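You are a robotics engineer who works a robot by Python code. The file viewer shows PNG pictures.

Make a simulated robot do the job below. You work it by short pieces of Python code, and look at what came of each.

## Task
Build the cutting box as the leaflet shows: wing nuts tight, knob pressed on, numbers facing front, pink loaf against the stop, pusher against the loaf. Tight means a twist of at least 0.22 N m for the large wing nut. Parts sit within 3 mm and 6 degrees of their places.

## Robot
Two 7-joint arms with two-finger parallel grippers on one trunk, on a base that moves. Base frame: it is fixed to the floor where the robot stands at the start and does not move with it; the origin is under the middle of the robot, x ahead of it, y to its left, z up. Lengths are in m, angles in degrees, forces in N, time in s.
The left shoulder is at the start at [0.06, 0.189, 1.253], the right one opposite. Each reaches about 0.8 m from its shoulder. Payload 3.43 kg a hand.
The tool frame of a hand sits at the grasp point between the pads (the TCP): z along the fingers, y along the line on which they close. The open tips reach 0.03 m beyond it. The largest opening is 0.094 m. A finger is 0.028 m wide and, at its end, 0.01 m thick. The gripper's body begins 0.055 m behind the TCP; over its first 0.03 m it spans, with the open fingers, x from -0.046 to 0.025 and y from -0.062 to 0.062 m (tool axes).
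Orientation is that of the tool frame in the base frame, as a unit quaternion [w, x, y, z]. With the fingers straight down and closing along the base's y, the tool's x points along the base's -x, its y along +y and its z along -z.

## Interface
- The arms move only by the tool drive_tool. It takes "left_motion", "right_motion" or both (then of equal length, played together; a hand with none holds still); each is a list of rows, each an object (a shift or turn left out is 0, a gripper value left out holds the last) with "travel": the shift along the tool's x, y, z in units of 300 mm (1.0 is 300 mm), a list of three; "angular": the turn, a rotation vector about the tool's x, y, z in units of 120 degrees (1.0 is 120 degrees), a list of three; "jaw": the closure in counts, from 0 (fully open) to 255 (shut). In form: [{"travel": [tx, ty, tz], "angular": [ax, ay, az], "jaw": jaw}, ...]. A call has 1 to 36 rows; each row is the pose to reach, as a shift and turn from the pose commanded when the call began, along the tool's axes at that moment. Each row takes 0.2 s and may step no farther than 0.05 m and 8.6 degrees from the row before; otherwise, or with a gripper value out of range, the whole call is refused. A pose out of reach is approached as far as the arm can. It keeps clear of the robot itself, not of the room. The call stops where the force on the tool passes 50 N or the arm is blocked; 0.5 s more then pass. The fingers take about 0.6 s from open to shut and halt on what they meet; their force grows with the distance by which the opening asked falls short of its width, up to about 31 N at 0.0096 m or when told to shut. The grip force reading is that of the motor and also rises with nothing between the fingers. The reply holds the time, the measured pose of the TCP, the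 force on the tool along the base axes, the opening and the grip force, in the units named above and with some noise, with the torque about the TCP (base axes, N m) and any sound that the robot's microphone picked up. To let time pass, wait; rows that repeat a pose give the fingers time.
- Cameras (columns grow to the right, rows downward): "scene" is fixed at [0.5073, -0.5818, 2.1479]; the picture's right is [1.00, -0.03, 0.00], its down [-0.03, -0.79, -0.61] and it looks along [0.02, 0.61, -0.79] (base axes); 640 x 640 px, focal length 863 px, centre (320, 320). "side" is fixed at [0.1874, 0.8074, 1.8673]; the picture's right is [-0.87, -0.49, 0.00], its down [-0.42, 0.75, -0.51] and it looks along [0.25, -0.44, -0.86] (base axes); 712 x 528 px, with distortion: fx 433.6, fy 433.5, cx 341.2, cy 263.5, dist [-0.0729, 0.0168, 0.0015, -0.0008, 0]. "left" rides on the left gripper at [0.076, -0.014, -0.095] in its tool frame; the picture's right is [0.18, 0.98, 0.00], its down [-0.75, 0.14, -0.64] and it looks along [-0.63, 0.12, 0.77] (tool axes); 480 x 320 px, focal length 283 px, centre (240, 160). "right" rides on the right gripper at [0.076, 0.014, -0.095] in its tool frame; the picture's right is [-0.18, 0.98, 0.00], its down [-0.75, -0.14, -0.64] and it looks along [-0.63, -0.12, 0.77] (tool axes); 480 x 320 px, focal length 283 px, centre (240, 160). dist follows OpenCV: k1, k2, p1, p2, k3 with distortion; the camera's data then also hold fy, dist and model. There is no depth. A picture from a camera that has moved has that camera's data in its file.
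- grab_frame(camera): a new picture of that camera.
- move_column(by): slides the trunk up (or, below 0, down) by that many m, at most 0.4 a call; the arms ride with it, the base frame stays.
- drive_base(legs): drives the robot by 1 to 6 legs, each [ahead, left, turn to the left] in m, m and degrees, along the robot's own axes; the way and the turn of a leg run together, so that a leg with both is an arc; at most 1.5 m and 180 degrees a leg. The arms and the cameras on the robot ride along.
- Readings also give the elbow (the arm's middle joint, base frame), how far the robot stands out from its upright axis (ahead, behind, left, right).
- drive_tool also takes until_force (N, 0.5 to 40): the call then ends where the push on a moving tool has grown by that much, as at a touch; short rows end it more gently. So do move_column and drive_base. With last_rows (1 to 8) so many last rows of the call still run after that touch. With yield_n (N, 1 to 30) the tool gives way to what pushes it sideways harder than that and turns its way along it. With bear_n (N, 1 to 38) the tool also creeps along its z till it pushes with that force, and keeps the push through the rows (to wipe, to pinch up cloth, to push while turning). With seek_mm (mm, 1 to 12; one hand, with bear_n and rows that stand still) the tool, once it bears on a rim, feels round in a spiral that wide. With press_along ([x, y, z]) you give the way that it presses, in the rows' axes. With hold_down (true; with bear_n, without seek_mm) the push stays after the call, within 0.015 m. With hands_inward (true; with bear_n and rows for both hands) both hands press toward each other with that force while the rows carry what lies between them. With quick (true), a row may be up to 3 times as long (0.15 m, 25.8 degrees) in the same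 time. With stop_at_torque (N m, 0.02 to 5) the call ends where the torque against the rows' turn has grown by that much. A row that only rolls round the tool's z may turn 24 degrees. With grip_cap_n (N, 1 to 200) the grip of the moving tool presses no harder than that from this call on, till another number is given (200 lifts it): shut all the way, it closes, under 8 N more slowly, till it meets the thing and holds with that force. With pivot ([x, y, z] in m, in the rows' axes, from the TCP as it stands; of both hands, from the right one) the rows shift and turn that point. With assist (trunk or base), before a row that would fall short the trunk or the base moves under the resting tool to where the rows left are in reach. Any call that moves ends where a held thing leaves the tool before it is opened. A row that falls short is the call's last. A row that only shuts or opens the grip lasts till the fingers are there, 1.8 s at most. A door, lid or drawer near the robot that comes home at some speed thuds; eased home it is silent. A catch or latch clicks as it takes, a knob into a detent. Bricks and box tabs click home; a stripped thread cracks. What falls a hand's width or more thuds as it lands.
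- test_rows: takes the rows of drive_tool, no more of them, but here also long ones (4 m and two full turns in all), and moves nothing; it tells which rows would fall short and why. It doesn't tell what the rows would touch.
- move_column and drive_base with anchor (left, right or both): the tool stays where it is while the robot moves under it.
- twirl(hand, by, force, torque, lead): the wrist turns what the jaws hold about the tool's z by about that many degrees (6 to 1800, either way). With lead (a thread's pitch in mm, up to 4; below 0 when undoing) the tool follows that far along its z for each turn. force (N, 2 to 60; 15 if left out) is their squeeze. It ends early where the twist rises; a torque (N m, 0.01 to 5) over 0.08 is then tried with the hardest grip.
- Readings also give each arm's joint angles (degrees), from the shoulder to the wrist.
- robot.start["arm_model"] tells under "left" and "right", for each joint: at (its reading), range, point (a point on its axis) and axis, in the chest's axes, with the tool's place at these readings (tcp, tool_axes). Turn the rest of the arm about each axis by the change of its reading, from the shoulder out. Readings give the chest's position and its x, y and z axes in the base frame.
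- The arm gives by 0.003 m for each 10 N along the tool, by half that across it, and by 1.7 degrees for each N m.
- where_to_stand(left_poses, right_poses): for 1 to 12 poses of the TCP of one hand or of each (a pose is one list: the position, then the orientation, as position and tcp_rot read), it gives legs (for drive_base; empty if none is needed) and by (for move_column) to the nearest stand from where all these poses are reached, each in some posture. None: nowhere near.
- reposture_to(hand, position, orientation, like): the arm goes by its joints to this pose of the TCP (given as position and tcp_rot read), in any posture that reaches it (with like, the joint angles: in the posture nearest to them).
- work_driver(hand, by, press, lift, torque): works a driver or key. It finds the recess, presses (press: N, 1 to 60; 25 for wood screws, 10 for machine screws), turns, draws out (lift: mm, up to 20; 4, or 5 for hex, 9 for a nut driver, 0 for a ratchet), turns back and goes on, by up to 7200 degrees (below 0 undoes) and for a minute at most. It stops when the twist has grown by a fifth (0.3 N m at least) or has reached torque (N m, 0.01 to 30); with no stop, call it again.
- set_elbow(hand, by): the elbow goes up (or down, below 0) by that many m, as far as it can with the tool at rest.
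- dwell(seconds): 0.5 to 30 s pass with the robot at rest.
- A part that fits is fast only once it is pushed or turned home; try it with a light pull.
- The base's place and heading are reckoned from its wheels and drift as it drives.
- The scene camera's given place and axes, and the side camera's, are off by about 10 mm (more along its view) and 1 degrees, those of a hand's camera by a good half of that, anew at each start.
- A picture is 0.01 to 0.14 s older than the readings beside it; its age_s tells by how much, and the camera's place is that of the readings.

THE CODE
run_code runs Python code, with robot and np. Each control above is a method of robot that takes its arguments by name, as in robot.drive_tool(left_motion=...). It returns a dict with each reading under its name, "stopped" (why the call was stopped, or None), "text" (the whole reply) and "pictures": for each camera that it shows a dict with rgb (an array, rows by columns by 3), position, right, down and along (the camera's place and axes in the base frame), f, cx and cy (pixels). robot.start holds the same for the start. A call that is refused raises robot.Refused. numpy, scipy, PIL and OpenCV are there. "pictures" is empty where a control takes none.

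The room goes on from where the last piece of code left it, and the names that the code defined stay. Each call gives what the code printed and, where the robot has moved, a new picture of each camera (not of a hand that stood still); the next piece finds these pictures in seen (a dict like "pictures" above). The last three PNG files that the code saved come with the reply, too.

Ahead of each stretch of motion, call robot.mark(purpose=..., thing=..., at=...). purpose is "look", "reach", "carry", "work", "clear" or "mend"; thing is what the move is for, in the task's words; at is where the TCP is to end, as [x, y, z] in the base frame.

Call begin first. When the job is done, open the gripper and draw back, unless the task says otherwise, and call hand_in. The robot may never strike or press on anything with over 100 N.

Request:
begin()

```text
The code runs in /workdir/runs/start0.
clock: 0.0
left_position: [0.2383, 0.5001, 1.0912]
left_tcp_rot: [0.0, 0.0, 1.0, -0.001]
left_wrist_force: [-0.2, 0.0, -0.6]
left_ft_torque: [0.0, -0.03, 0.01]
left_grip_width: 0.0939
left_finger_force: 0.1
left_joint angles: [60.2, 18.6, 21.1, 106.7, 0.0, 33.6, -60.2]
left_elbow: [0.149, 0.345, 1.5042]
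right_position: [0.3247, -0.129, 1.1266]
right_tcp_rot: [0.001, 0.0, 1.0, 0.0]
right_wrist_force: [0.3, 0.2, 0.1]
right_ft_torque: [0.0, 0.0, 0.04]
right_grip_width: 0.0943
right_finger_force: 0.0
right_joint angles: [-12.4, 3.7, 17.7, 127.5, 0.0, 31.1, 12.4]
right_elbow: [0.1616, -0.1691, 1.5497]
trunk travel left (down, up): [-0.825, 0.165]
robot x, y, heading: [-0.0026, -0.0005, -0.0]
stands out: [0.373, 0.23, 0.562, 0.266]
chest position: [0.0004, 0.0017, 1.2519]
chest axes: [[1.0, 0.0, -0.0007], [0.0, 1.0, -0.001], [0.0007, 0.001, 1.0]]
at 0 s; pictures: scene, right, left, side
```

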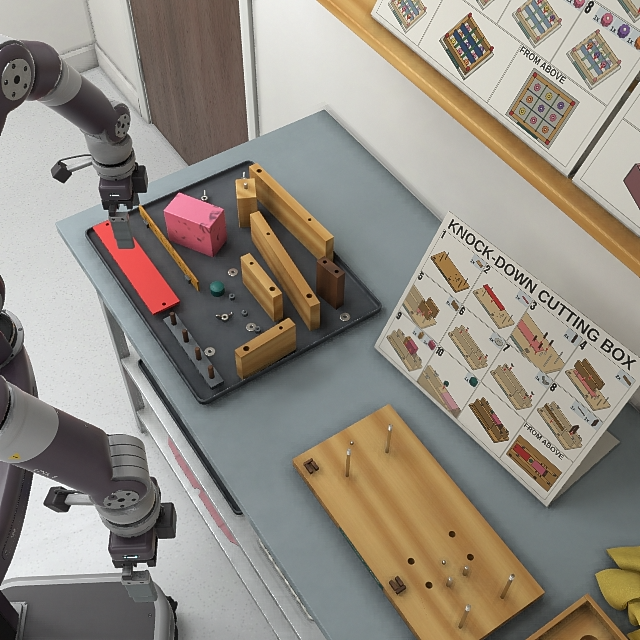

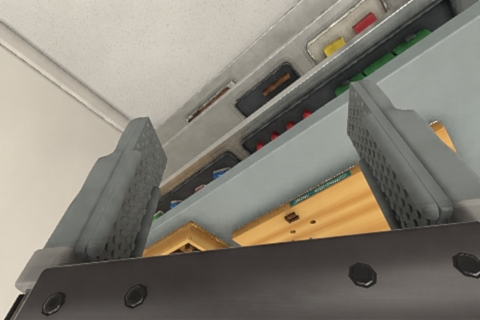

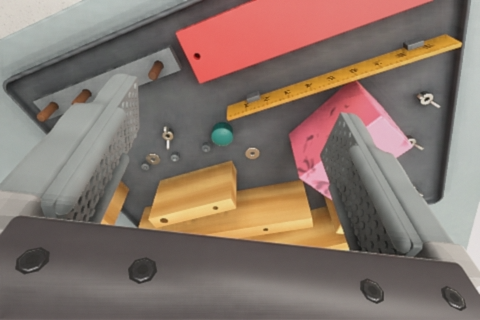

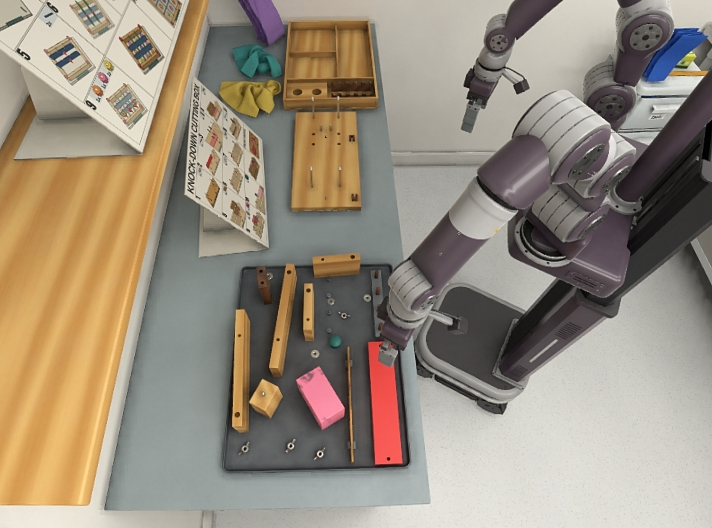

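```python
import cv2, json, os
from PIL import Image
print(robot.start.keys())
P=robot.start['pictures']
for k,v in P.items():
    print(k,{a:(b if a!='rgb' else b.shape) for a,b in v.items()})
print(robot.start['arm_model'])
def crop(img,x0,y0,x1,y1,s,name,interp=cv2.INTER_CUBIC):
    c=img[y0:y1,x0:x1]
    c=cv2.resize(c,None,fx=s,fy=s,interpolation=interp)
    Image.fromarray(c).save(name)
crop(P['scene']['rgb'],370,200,640,520,4,'leaf.png')
crop(P['scene']['rgb'],70,140,400,420,4,'tray.png')
crop(P['side']['rgb'],210,240,430,480,5,'tray2.png')
```

```text
dict_keys(['stopped', 'text', 'clock', 'left_position', 'left_tcp_rot', 'left_wrist_force', 'left_ft_torque', 'left_grip_width', 'left_finger_force', 'left_joint angles', 'left_elbow', 'right_position', 'right_tcp_rot', 'right_wrist_force', 'right_ft_torque', 'right_grip_width', 'right_finger_force', 'right_joint angles', 'right_elbow', 'trunk travel left (down, up)', 'robot x, y, heading', 'stands out', 'chest position', 'chest axes', 'pictures', 'arm_model'])
scene {'position': array([ 0.5073, -0.5818,  2.1479]), 'right': array([ 0.9994, -0.0344,  0.    ]), 'down': array([-0.0272, -0.7919, -0.6101]), 'along': array([ 0.021 ,  0.6097, -0.7924]), 'f': 862.8, 'cx': 320.0, 'cy': 320.0, 'age_s': 0.083, 'rgb': (640, 640, 3)}
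right {'position': array([ 0.2477, -0.1145,  1.2205]), 'right': array([ 0.1848,  0.9828, -0.0028]), 'down': array([ 0.7549, -0.1401,  0.6406]), 'along': array([ 0.6292, -0.1204, -0.7679]), 'f': 282.9, 'cx': 240.0, 'cy': 160.0, 'age_s': 0.041, 'rgb': (320, 480, 3)}
left {'position': array([0.1612, 0.4829, 1.1846]), 'right': array([-1.842e-01,  9.829e-01, -7.000e-04]), 'down': array([0.7542, 0.1418, 0.6411]), 'along': array([ 0.6303,  0.1175, -0.7675]), 'f': 282.9, 'cx': 240.0, 'cy': 160.0, 'age_s': 0.024, 'rgb': (320, 480, 3)}
side {'position': array([0.1874, 0.8074, 1.8673]), 'right': array([-0.8707, -0.4917,  0.    ]), 'down': array([-0.4239,  0.7506, -0.5069]), 'along': array([ 0.2493, -0.4414, -0.862 ]), 'f': 433.6, 'cx': 341.2, 'cy': 263.5, 'fy': 433.5, 'dist': array([-0.0729,  0.0168,  0.0015, -0.0008,  0.    ]), 'model': 'radial', 'age_s': 0.095, 'rgb': (528, 712, 3)}
{'left': {'at': [60.16, 18.61, 21.08, 106.71, -0.01, 33.6, -60.16], 'range': [[-129.0, 129.0], [-18.0, 155.0], [-26.0, 95.0], [2.0, 147.0], [-164.0, 164.0], [-115.0, 55.0], [-172.0, 172.0]], 'point': [[0.0592, 0.1876, -0.0994], [0.0591, 0.1875, 0.0006], [0.0842, 0.2313, 0.1512], [0.1479, 0.3423, 0.2513], [0.1861, 0.409, 0.1985], [0.2369, 0.4974, 0.0454], [0.2369, 0.4975, -0.0246]], 'axis': [[-0.0007, -0.001, 1.0], [-0.8674, 0.4976, -0.0001], [-0.8674, 0.4976, -0.0001], [-0.8674, 0.4976, -0.0001], [-0.2759, -0.4809, 0.8323], [-0.8674, 0.4977, 0.0], [-0.0007, -0.0011, 1.0]], 'slides': [False, False, False, False, False, False, False], 'tcp': [0.237, 0.4976, -0.1596], 'tool_axes': [[-1.0, 0.0, -0.0007], [0.0, 1.0, 0.0011], [0.0007, 0.0011, -1.0]]}, 'right': {'at': [-12.36, 3.72, 17.69, 127.52, -0.01, 31.08, 12.37], 'range': [[-129.0, 129.0], [-18.0, 155.0], [-26.0, 95.0], [2.0, 147.0], [-164.0, 164.0], [-115.0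, 55.0], [-172.0, 172.0]], 'point': [[0.0592, -0.19, -0.0998], [0.0591, -0.1901, 0.0002], [0.0691, -0.1881, 0.1587], [0.1571, -0.1689, 0.2939], [0.2298, -0.1529, 0.2377], [0.3227, -0.1324, 0.0803], [0.3227, -0.1324, 0.0103]], 'axis': [[0.0007, 0.001, -1.0], [-0.2141, 0.9768, 0.0009], [-0.2141, 0.9768, 0.0009], [-0.2141, 0.9768, 0.0009], [0.5048, 0.1114, -0.856], [-0.2142, 0.9768, 0.0008], [0.0005, 0.001, -1.0]], 'slides': [False, False, False, False, False, False, False], 'tcp': [0.3228, -0.1322, -0.1247], 'tool_axes': [[-1.0, 0.0, -0.0005], [0.0, 1.0, 0.001], [0.0005, 0.001, -1.0]]}}
at 0 s; pictures: leaf.png, tray.png, tray2.png
```

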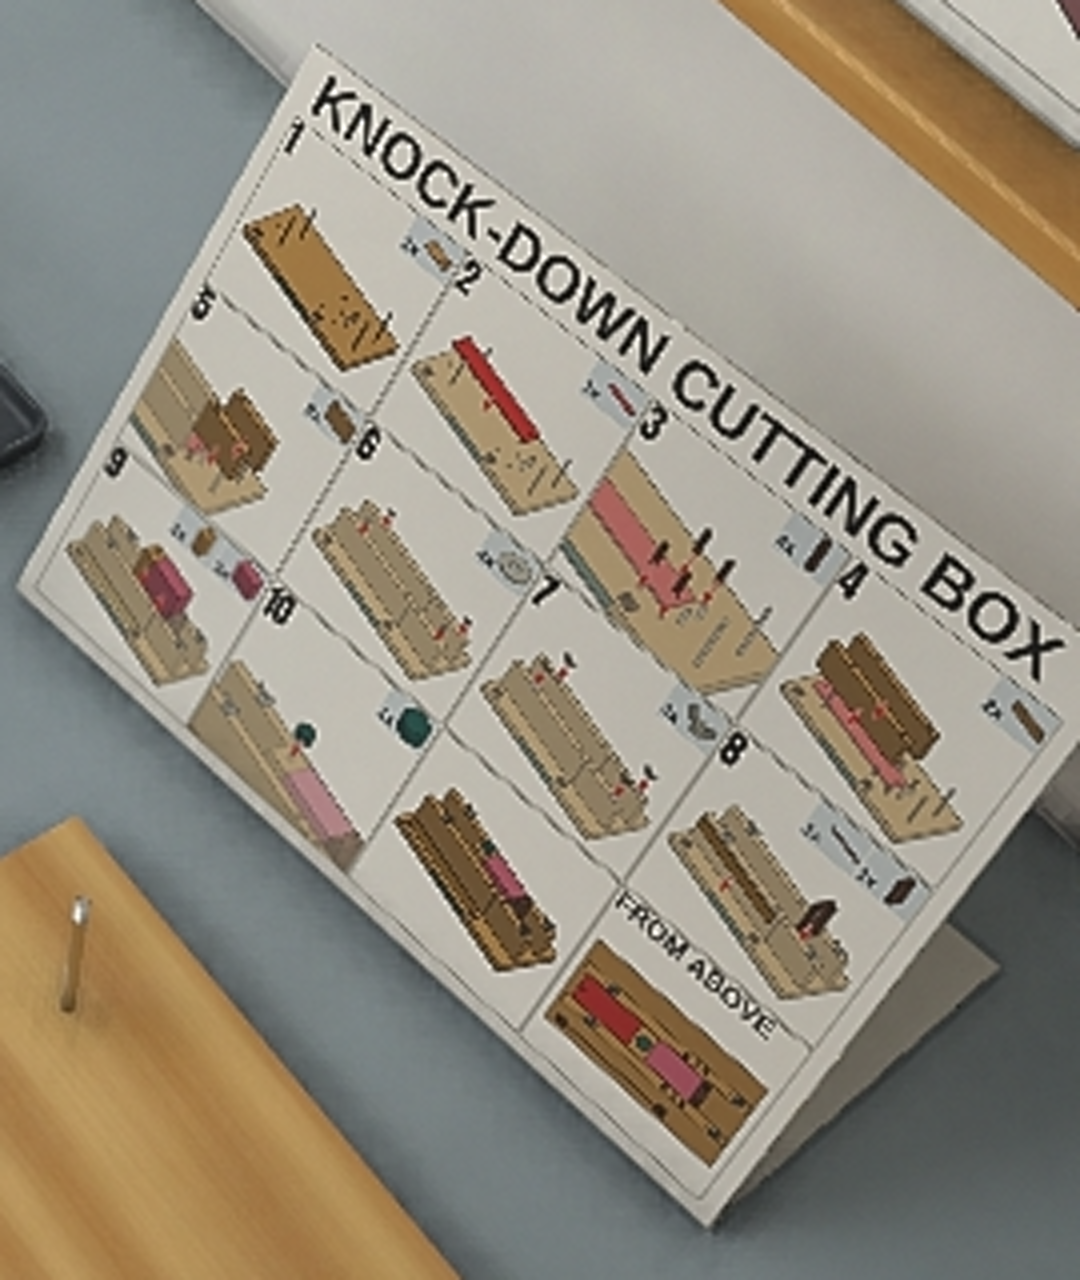

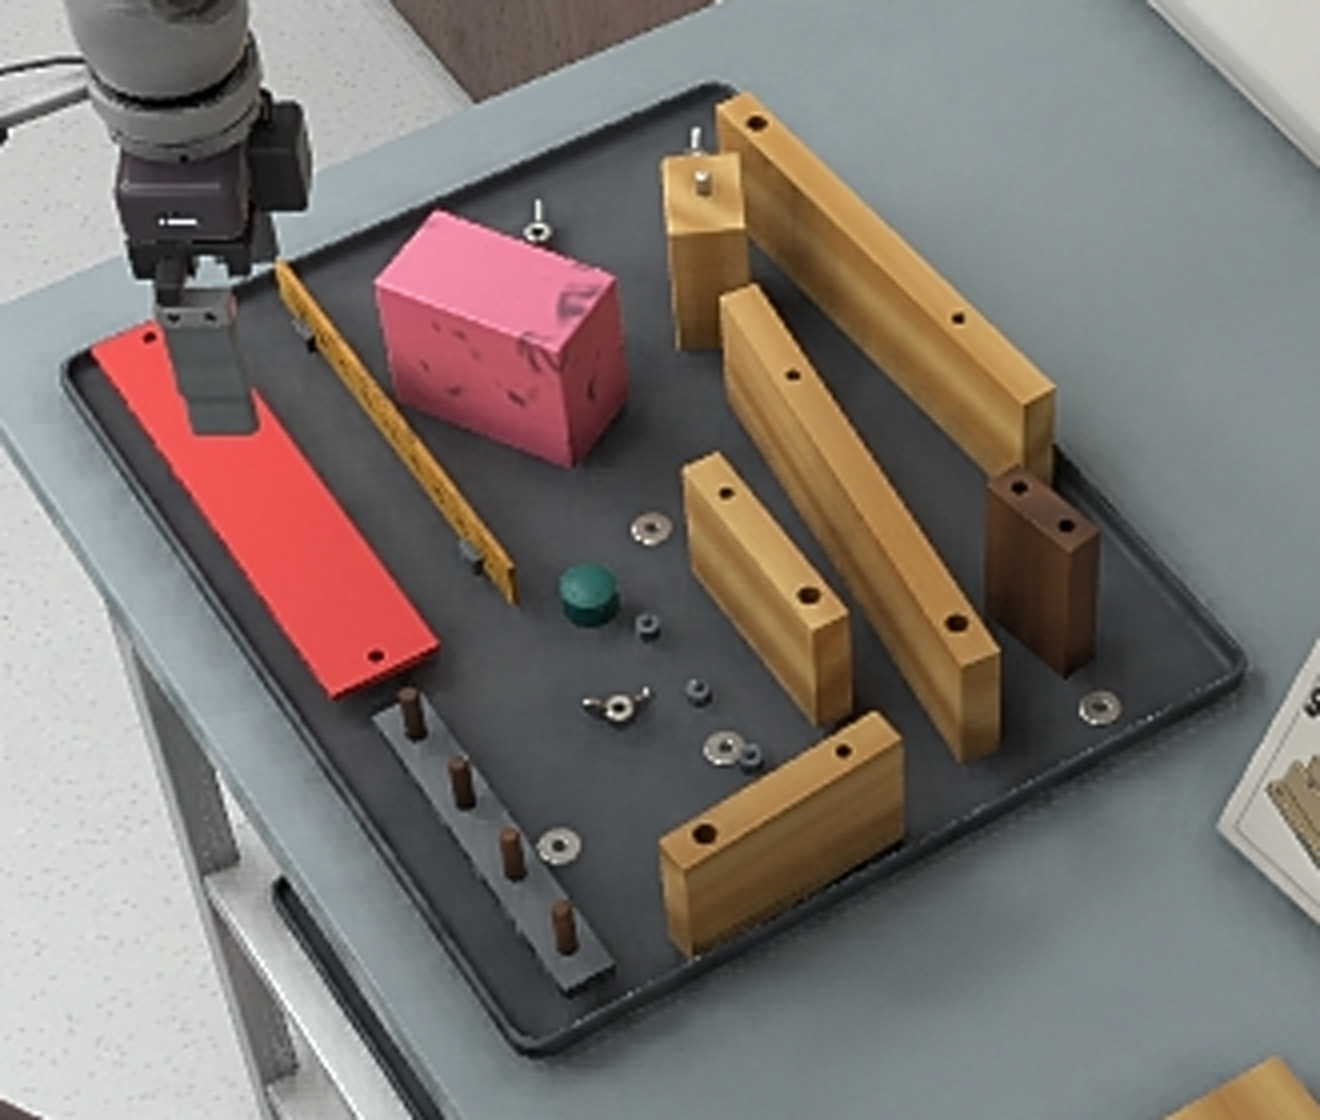

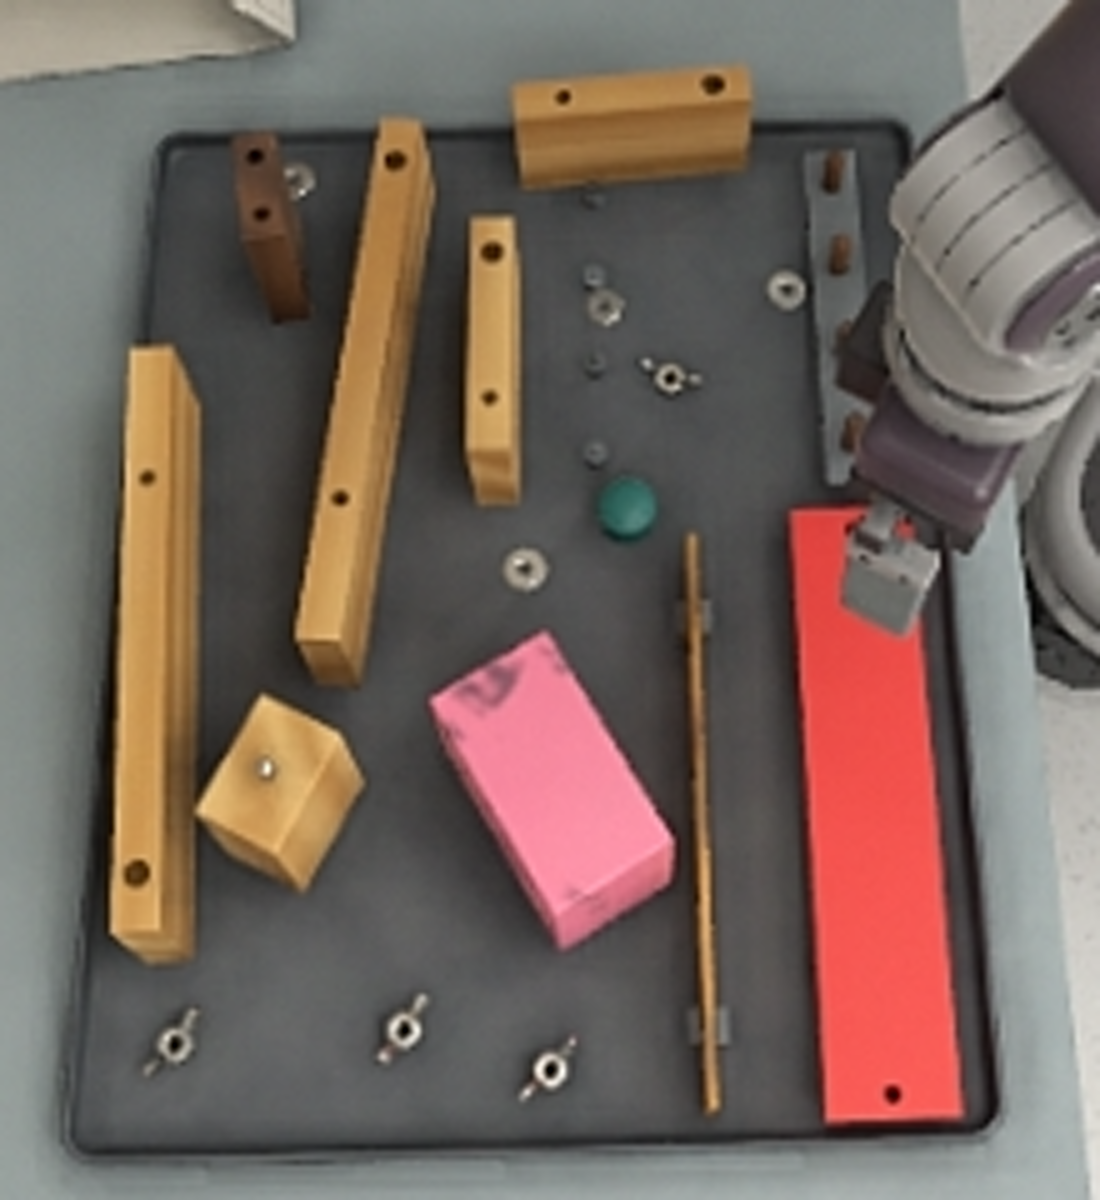

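```python
def grab(cam,n=1):
    acc=None
    for i in range(n):
        r=robot.grab_frame(camera=cam)
        p=r['pictures'][cam]
        acc=p['rgb'].astype(np.float32) if acc is None else acc+p['rgb']
    p=dict(p); p['rgb']=np.clip(acc/n+0.5,0,255).astype(np.uint8); p['f32']=acc/n
    return p
S0=grab('scene',10); D0=grab('side',10); L0=grab('left',6); R0=grab('right',4)
src=np.float32([[370+315/4,200+42/4],[370+1250/4,200+690/4],[370+708/4,200+1228/4],[370+17/4,200+592/4]])
src[1]=[663,372]
W,H=1800,1350
M=cv2.getPerspectiveTransform(src,np.float32([[0,0],[W,0],[W,H],[0,H]]))
im=cv2.warpPerspective(S0['rgb'],M,(W,H),flags=cv2.INTER_LANCZOS4)
Image.fromarray(im).save('leaf.png')
crop(S0['rgb'],280,390,560,640,5,'base.png')
crop(D0['rgb'],270,80,390,230,8,'base2.png')
```

```text
at 0 s; pictures: leaf.png, base.png, base2.png
```

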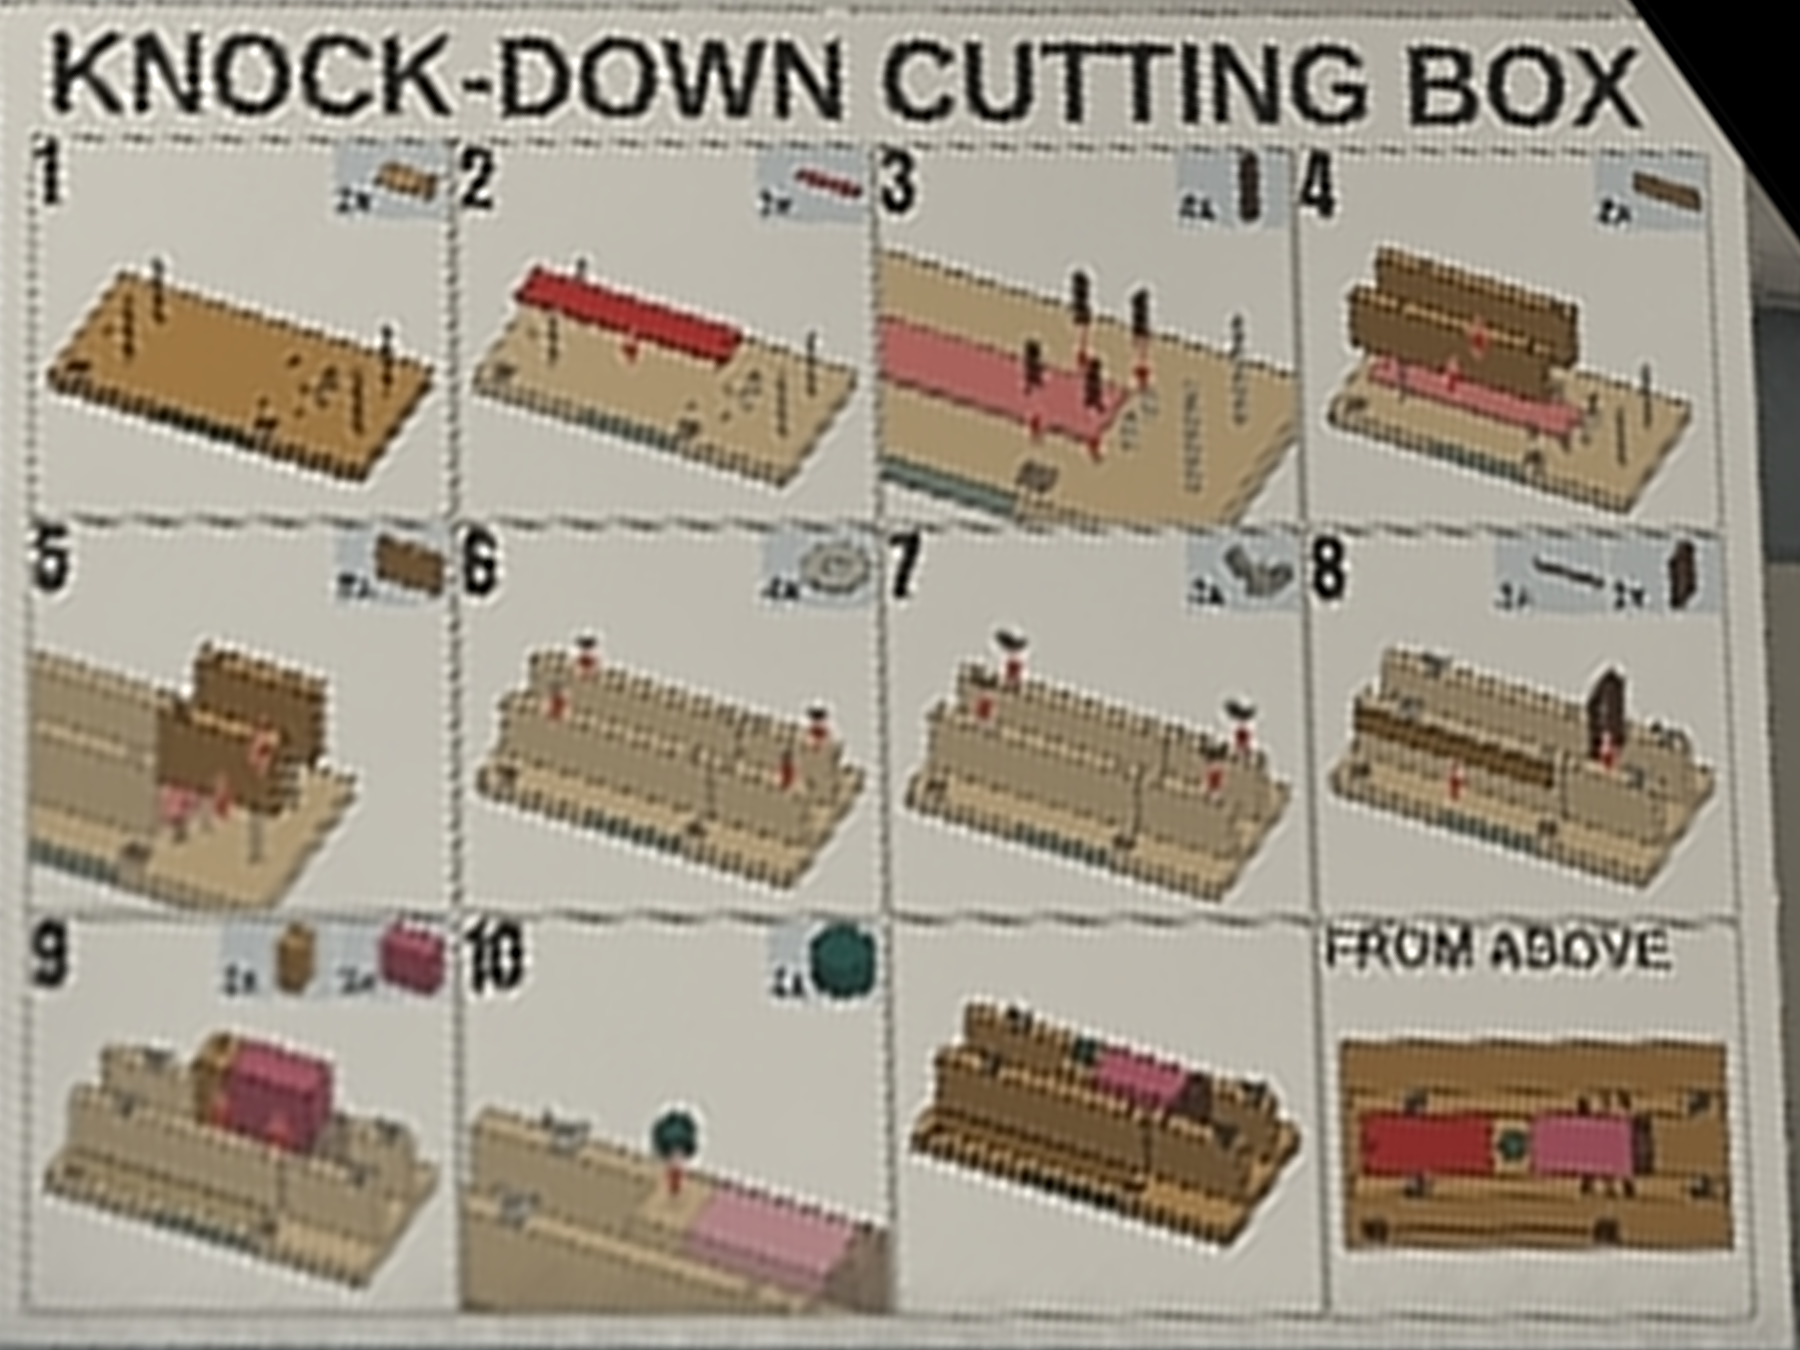

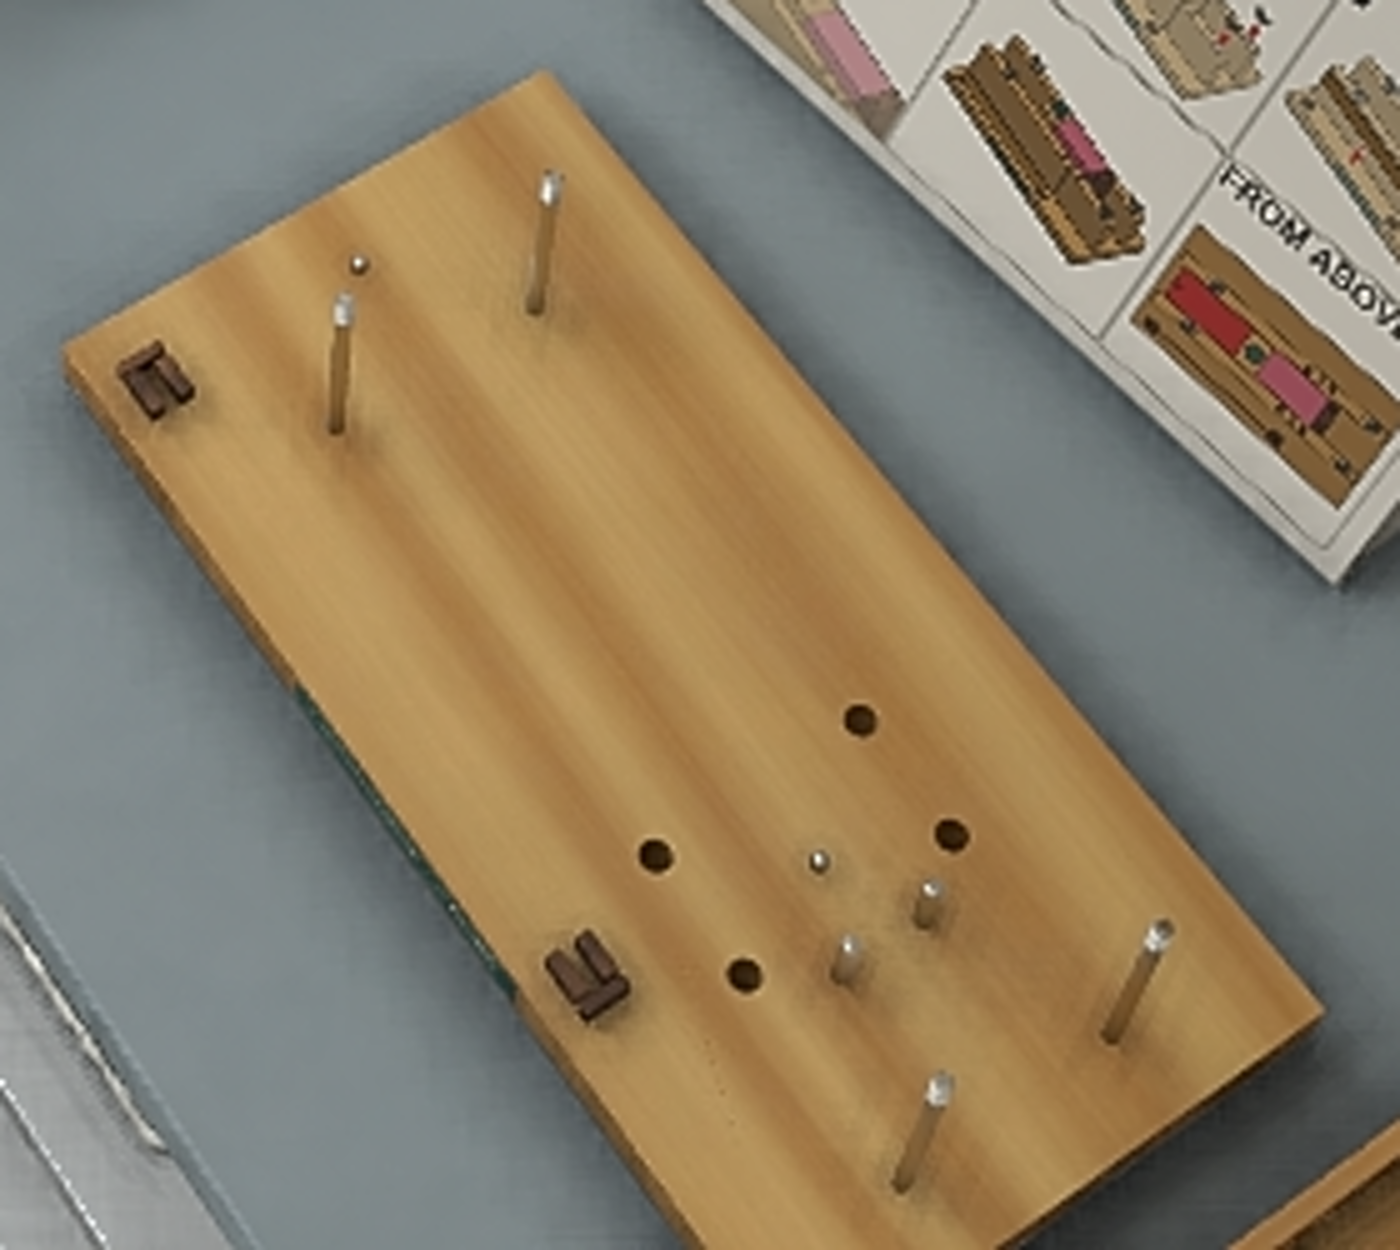

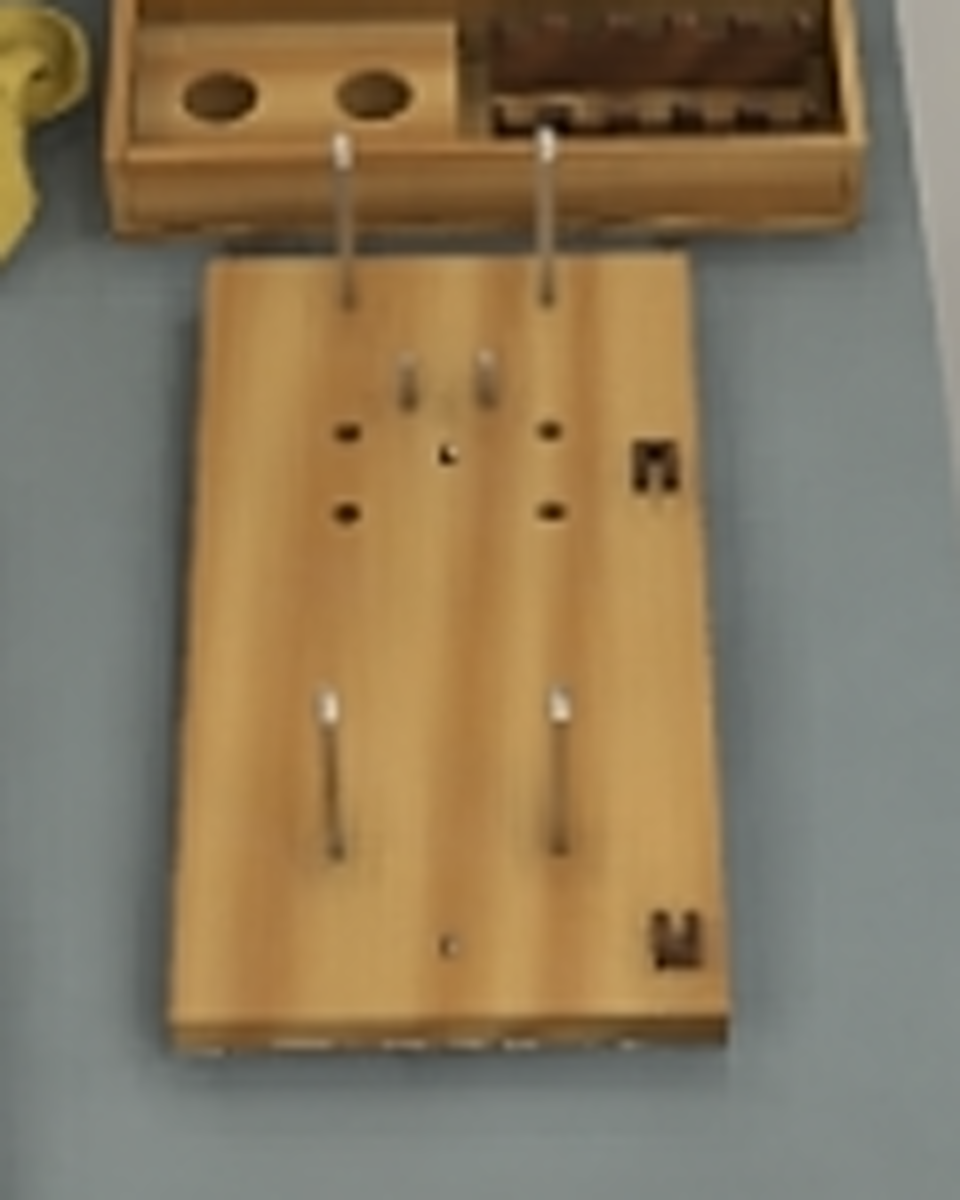

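```python
from scipy.spatial.transform import Rotation as Rot
from scipy.optimize import least_squares
np.set_printoptions(precision=4,suppress=True,linewidth=160)
def camR(p):
    R=np.array([p['right'],p['down'],p['along']],float).T
    u,s,vt=np.linalg.svd(R); return u@vt
def Kof(p): return np.array([[p['f'],0,p['cx']],[0,p.get('fy',p['f']),p['cy']],[0,0,1.]])
def ray(p,uv):
    # uv in continuous coords (pixel corner = 0)
    uv=np.array(uv,float)
    if 'dist' in p:
        n=cv2.undistortPoints(uv.reshape(1,1,2),Kof(p),np.array(p['dist'],float))[0,0]
    else: n=(uv-[p['cx'],p['cy']])/p['f']
    d=camR(p)@np.array([n[0],n[1],1.]); return np.array(p['position'],float),d/np.linalg.norm(d)
def proj(p,X):
    X=np.atleast_2d(X); c=(X-p['position'])@camR(p)
    x=c[:,0]/c[:,2]; y=c[:,1]/c[:,2]
    if 'dist' in p:
        k1,k2,p1,p2,k3=p['dist']; r2=x*x+y*y; g=1+k1*r2+k2*r2**2+k3*r2**3
        x,y=x*g+2*p1*x*y+p2*(r2+2*x*x), y*g+p1*(r2+2*y*y)+2*p2*x*y
    return np.stack([p['f']*x+p['cx'],p.get('fy',p['f'])*y+p['cy']],1)
def tri(obs):
    A=np.zeros((3,3));b=np.zeros(3);rs=[ray(p,uv) for p,uv in obs]
    for o,d in rs:
        M=np.eye(3)-np.outer(d,d);A+=M;b+=M@o
    X=np.linalg.solve(A,b)
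    return X,[round(1000*np.linalg.norm(np.cross(X-o,d)),1) for o,d in rs]
def onz(p,uv,z):
    o,d=ray(p,uv); return o+d*(z-o[2])/d[2]
sb=lambda x,y:(280+x/5,390+y/5)
db=lambda x,y:(270+x/8,80+y/8)
st=lambda x,y:(70+x/4,140+y/4)
dt=lambda x,y:(210+x/5,240+y/5)
pts={
'c_FL':(sb(65,347),db(729,1016)),
'c_BL':(sb(545,70),db(171,1020)),
'c_BR':(sb(1325,1012),db(208,260)),
'h_FL':(sb(656,856),db(551,511)),
'h_FR':(sb(744,975),db(549,431)),
'h_BL':(sb(860,720),db(347,513)),
'h_BR':(sb(951,835),db(348,433)),
'sFLb':(sb(336,430),db(559,852)),
'sBLb':(sb(535,310),db(337,856)),
'sFRb':(sb(901,1188),db(547,302)),
'sBRb':(sb(1111,1040),db(348,304)),
'sFLt':(sb(344,300),db(560,695)),
'sBLt':(sb(552,178),db(328,697)),
'sFRt':(sb(941,1080),db(546,134)),
'sBRt':(sb(1163,928),db(343,138)),
'pinL':(sb(359,264),db(449,946)),
'pinR':(sb(820,861),db(449,455)),
'LW1big':(st(757,122),dt(136,873)),
'LW1sm':(st(958,318),dt(147,477)),
'LW2big':(st(956,623),dt(395,160)),
'LW2sm':(st(793,375),dt(340,498)),
'SW1big':(st(808,595),dt(491,251)),
'SW1sm':(st(726,493),dt(489,398)),
'SW2big':(st(705,833),dt(713,84)),
'SW2sm':(st(843,751),dt(563,97)),
'stop1':(st(1019,488),dt(261,214)),
'stop2':(st(1066,526),dt(255,156)),
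'w1':(st(651,528),dt(525,568)),
'w2':(st(724,748),dt(605,306)),
'w3':(st(559,846),dt(786,289)),
'w4':(st(1099,708),dt(297,180)),
'nut1':(st(619,708),dt(670,378)),
'nut2':(st(538,231),dt(404,1030)),
'knob':(st(589,585),dt(627,505)),
'linL':(st(150,338),dt(893,1094)),
'dw4':(st(562,905),dt(836,158)),
'dw3':(st(510,833),dt(842,240)),
'pushpin':(st(703,177),dt(266,764)),
'loafA':(st(616,277),dt(430,702)),
'loafB':(st(563,347),dt(545,632)),
'loafC':(st(376,285),dt(673,842)),
'loafD':(st(438,212),dt(555,905)),
}
X0={}
for k,(a,b) in pts.items():
    X,e=tri([(S0,a),(D0,b)]); X0[k]=X; print(k,X,e)
```

```text
c_FL [0.5003 0.1091 0.8822] [np.float64(14.6), np.float64(14.6)]
c_BL [0.6686 0.2112 0.8855] [np.float64(16.5), np.float64(16.5)]
c_BR [ 0.8711 -0.1274  0.8898] [np.float64(15.3), np.float64(15.3)]
h_FL [ 0.677  -0.0729  0.8877] [np.float64(14.5), np.float64(14.5)]
h_FR [ 0.6995 -0.1109  0.8884] [np.float64(14.5), np.float64(14.5)]
h_BL [ 0.7448 -0.0312  0.8888] [np.float64(15.1), np.float64(15.1)]
h_BR [ 0.7677 -0.0692  0.8892] [np.float64(15.0), np.float64(15.0)]
sFLb [0.5885 0.0752 0.885 ] [np.float64(15.4), np.float64(15.4)]
sBLb [0.6572 0.1176 0.8855] [np.float64(16.1), np.float64(16.1)]
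sFRb [ 0.7376 -0.1755  0.8893] [np.float64(14.2), np.float64(14.2)]
sBRb [ 0.8065 -0.1336  0.8894] [np.float64(15.5), np.float64(15.5)]
sFLt [0.5882 0.0761 0.9692] [np.float64(14.6), np.float64(14.6)]
sBLt [0.6564 0.1177 0.9702] [np.float64(15.1), np.float64(15.1)]
sFRt [ 0.7372 -0.1739  0.9743] [np.float64(13.7), np.float64(13.7)]
sBRt [ 0.8053 -0.1328  0.9738] [np.float64(13.5), np.float64(13.5)]
pinL [0.5996 0.1351 0.8878] [np.float64(15.8), np.float64(15.8)]
pinR [ 0.7261 -0.0772  0.8907] [np.float64(14.5), np.float64(14.5)]
LW1big [0.4461 0.7504 0.9373] [np.float64(19.4), np.float64(19.4)]
LW1sm [0.5446 0.6065 0.9391] [np.float64(18.9), np.float64(18.9)]
LW2big [0.5377 0.413  0.939 ] [np.float64(17.6), np.float64(17.6)]
LW2sm [0.4642 0.571  0.9372] [np.float64(18.4), np.float64(18.4)]
SW1big [0.4709 0.4317 0.938 ] [np.float64(17.6), np.float64(17.6)]
SW1sm [0.4325 0.4962 0.9362] [np.float64(17.5), np.float64(17.5)]
SW2big [0.4251 0.2974 0.9383] [np.float64(15.9), np.float64(15.9)]
SW2sm [0.4855 0.3411 0.9383] [np.float64(16.8), np.float64(16.8)]
stop1 [0.5687 0.4772 0.9586] [np.float64(18.0), np.float64(18.0)]
stop2 [0.589  0.453  0.9592] [np.float64(17.8), np.float64(17.8)]
w1 [0.3913 0.5383 0.8635] [np.float64(18.1), np.float64(18.1)]
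w2 [0.4282 0.4002 0.8644] [np.float64(17.1), np.float64(17.1)]
w3 [0.3532 0.3457 0.8635] [np.float64(16.5), np.float64(16.5)]
w4 [0.6044 0.4183 0.8671] [np.float64(17.6), np.float64(17.6)]
nut1 [0.379  0.4206 0.8699] [np.float64(16.9), np.float64(16.9)]
nut2 [0.3275 0.7431 0.8682] [np.float64(19.0), np.float64(19.0)]
knob [0.3631 0.491  0.8765] [np.float64(17.1), np.float64(17.1)]
linL [0.1333 0.6637 0.8718] [np.float64(17.2), np.float64(17.2)]
dw4 [0.3598 0.2855 0.9023] [np.float64(15.1), np.float64(15.1)]
dw3 [0.3354 0.3255 0.9018] [np.float64(15.6), np.float64(15.6)]
pushpin [0.4202 0.6888 0.9568] [np.float64(18.4), np.float64(18.4)]
loafA [0.3779 0.6308 0.9451] [np.float64(18.0), np.float64(18.0)]
loafB [0.3526 0.5812 0.9468] [np.float64(16.0), np.float64(16.0)]
loafC [0.2602 0.6303 0.9414] [np.float64(17.2), np.float64(17.2)]
loafD [0.2886 0.6767 0.9459] [np.float64(17.9), np.float64(17.9)]
at 0 s; pictures: none, as the robot has not moved
```

```python
crop(L0['rgb'],0,0,480,320,4,'l.png')
crop(R0['rgb'],140,100,480,280,5,'r.png')
```

```text
at 0 s; pictures: l.png, r.png
```

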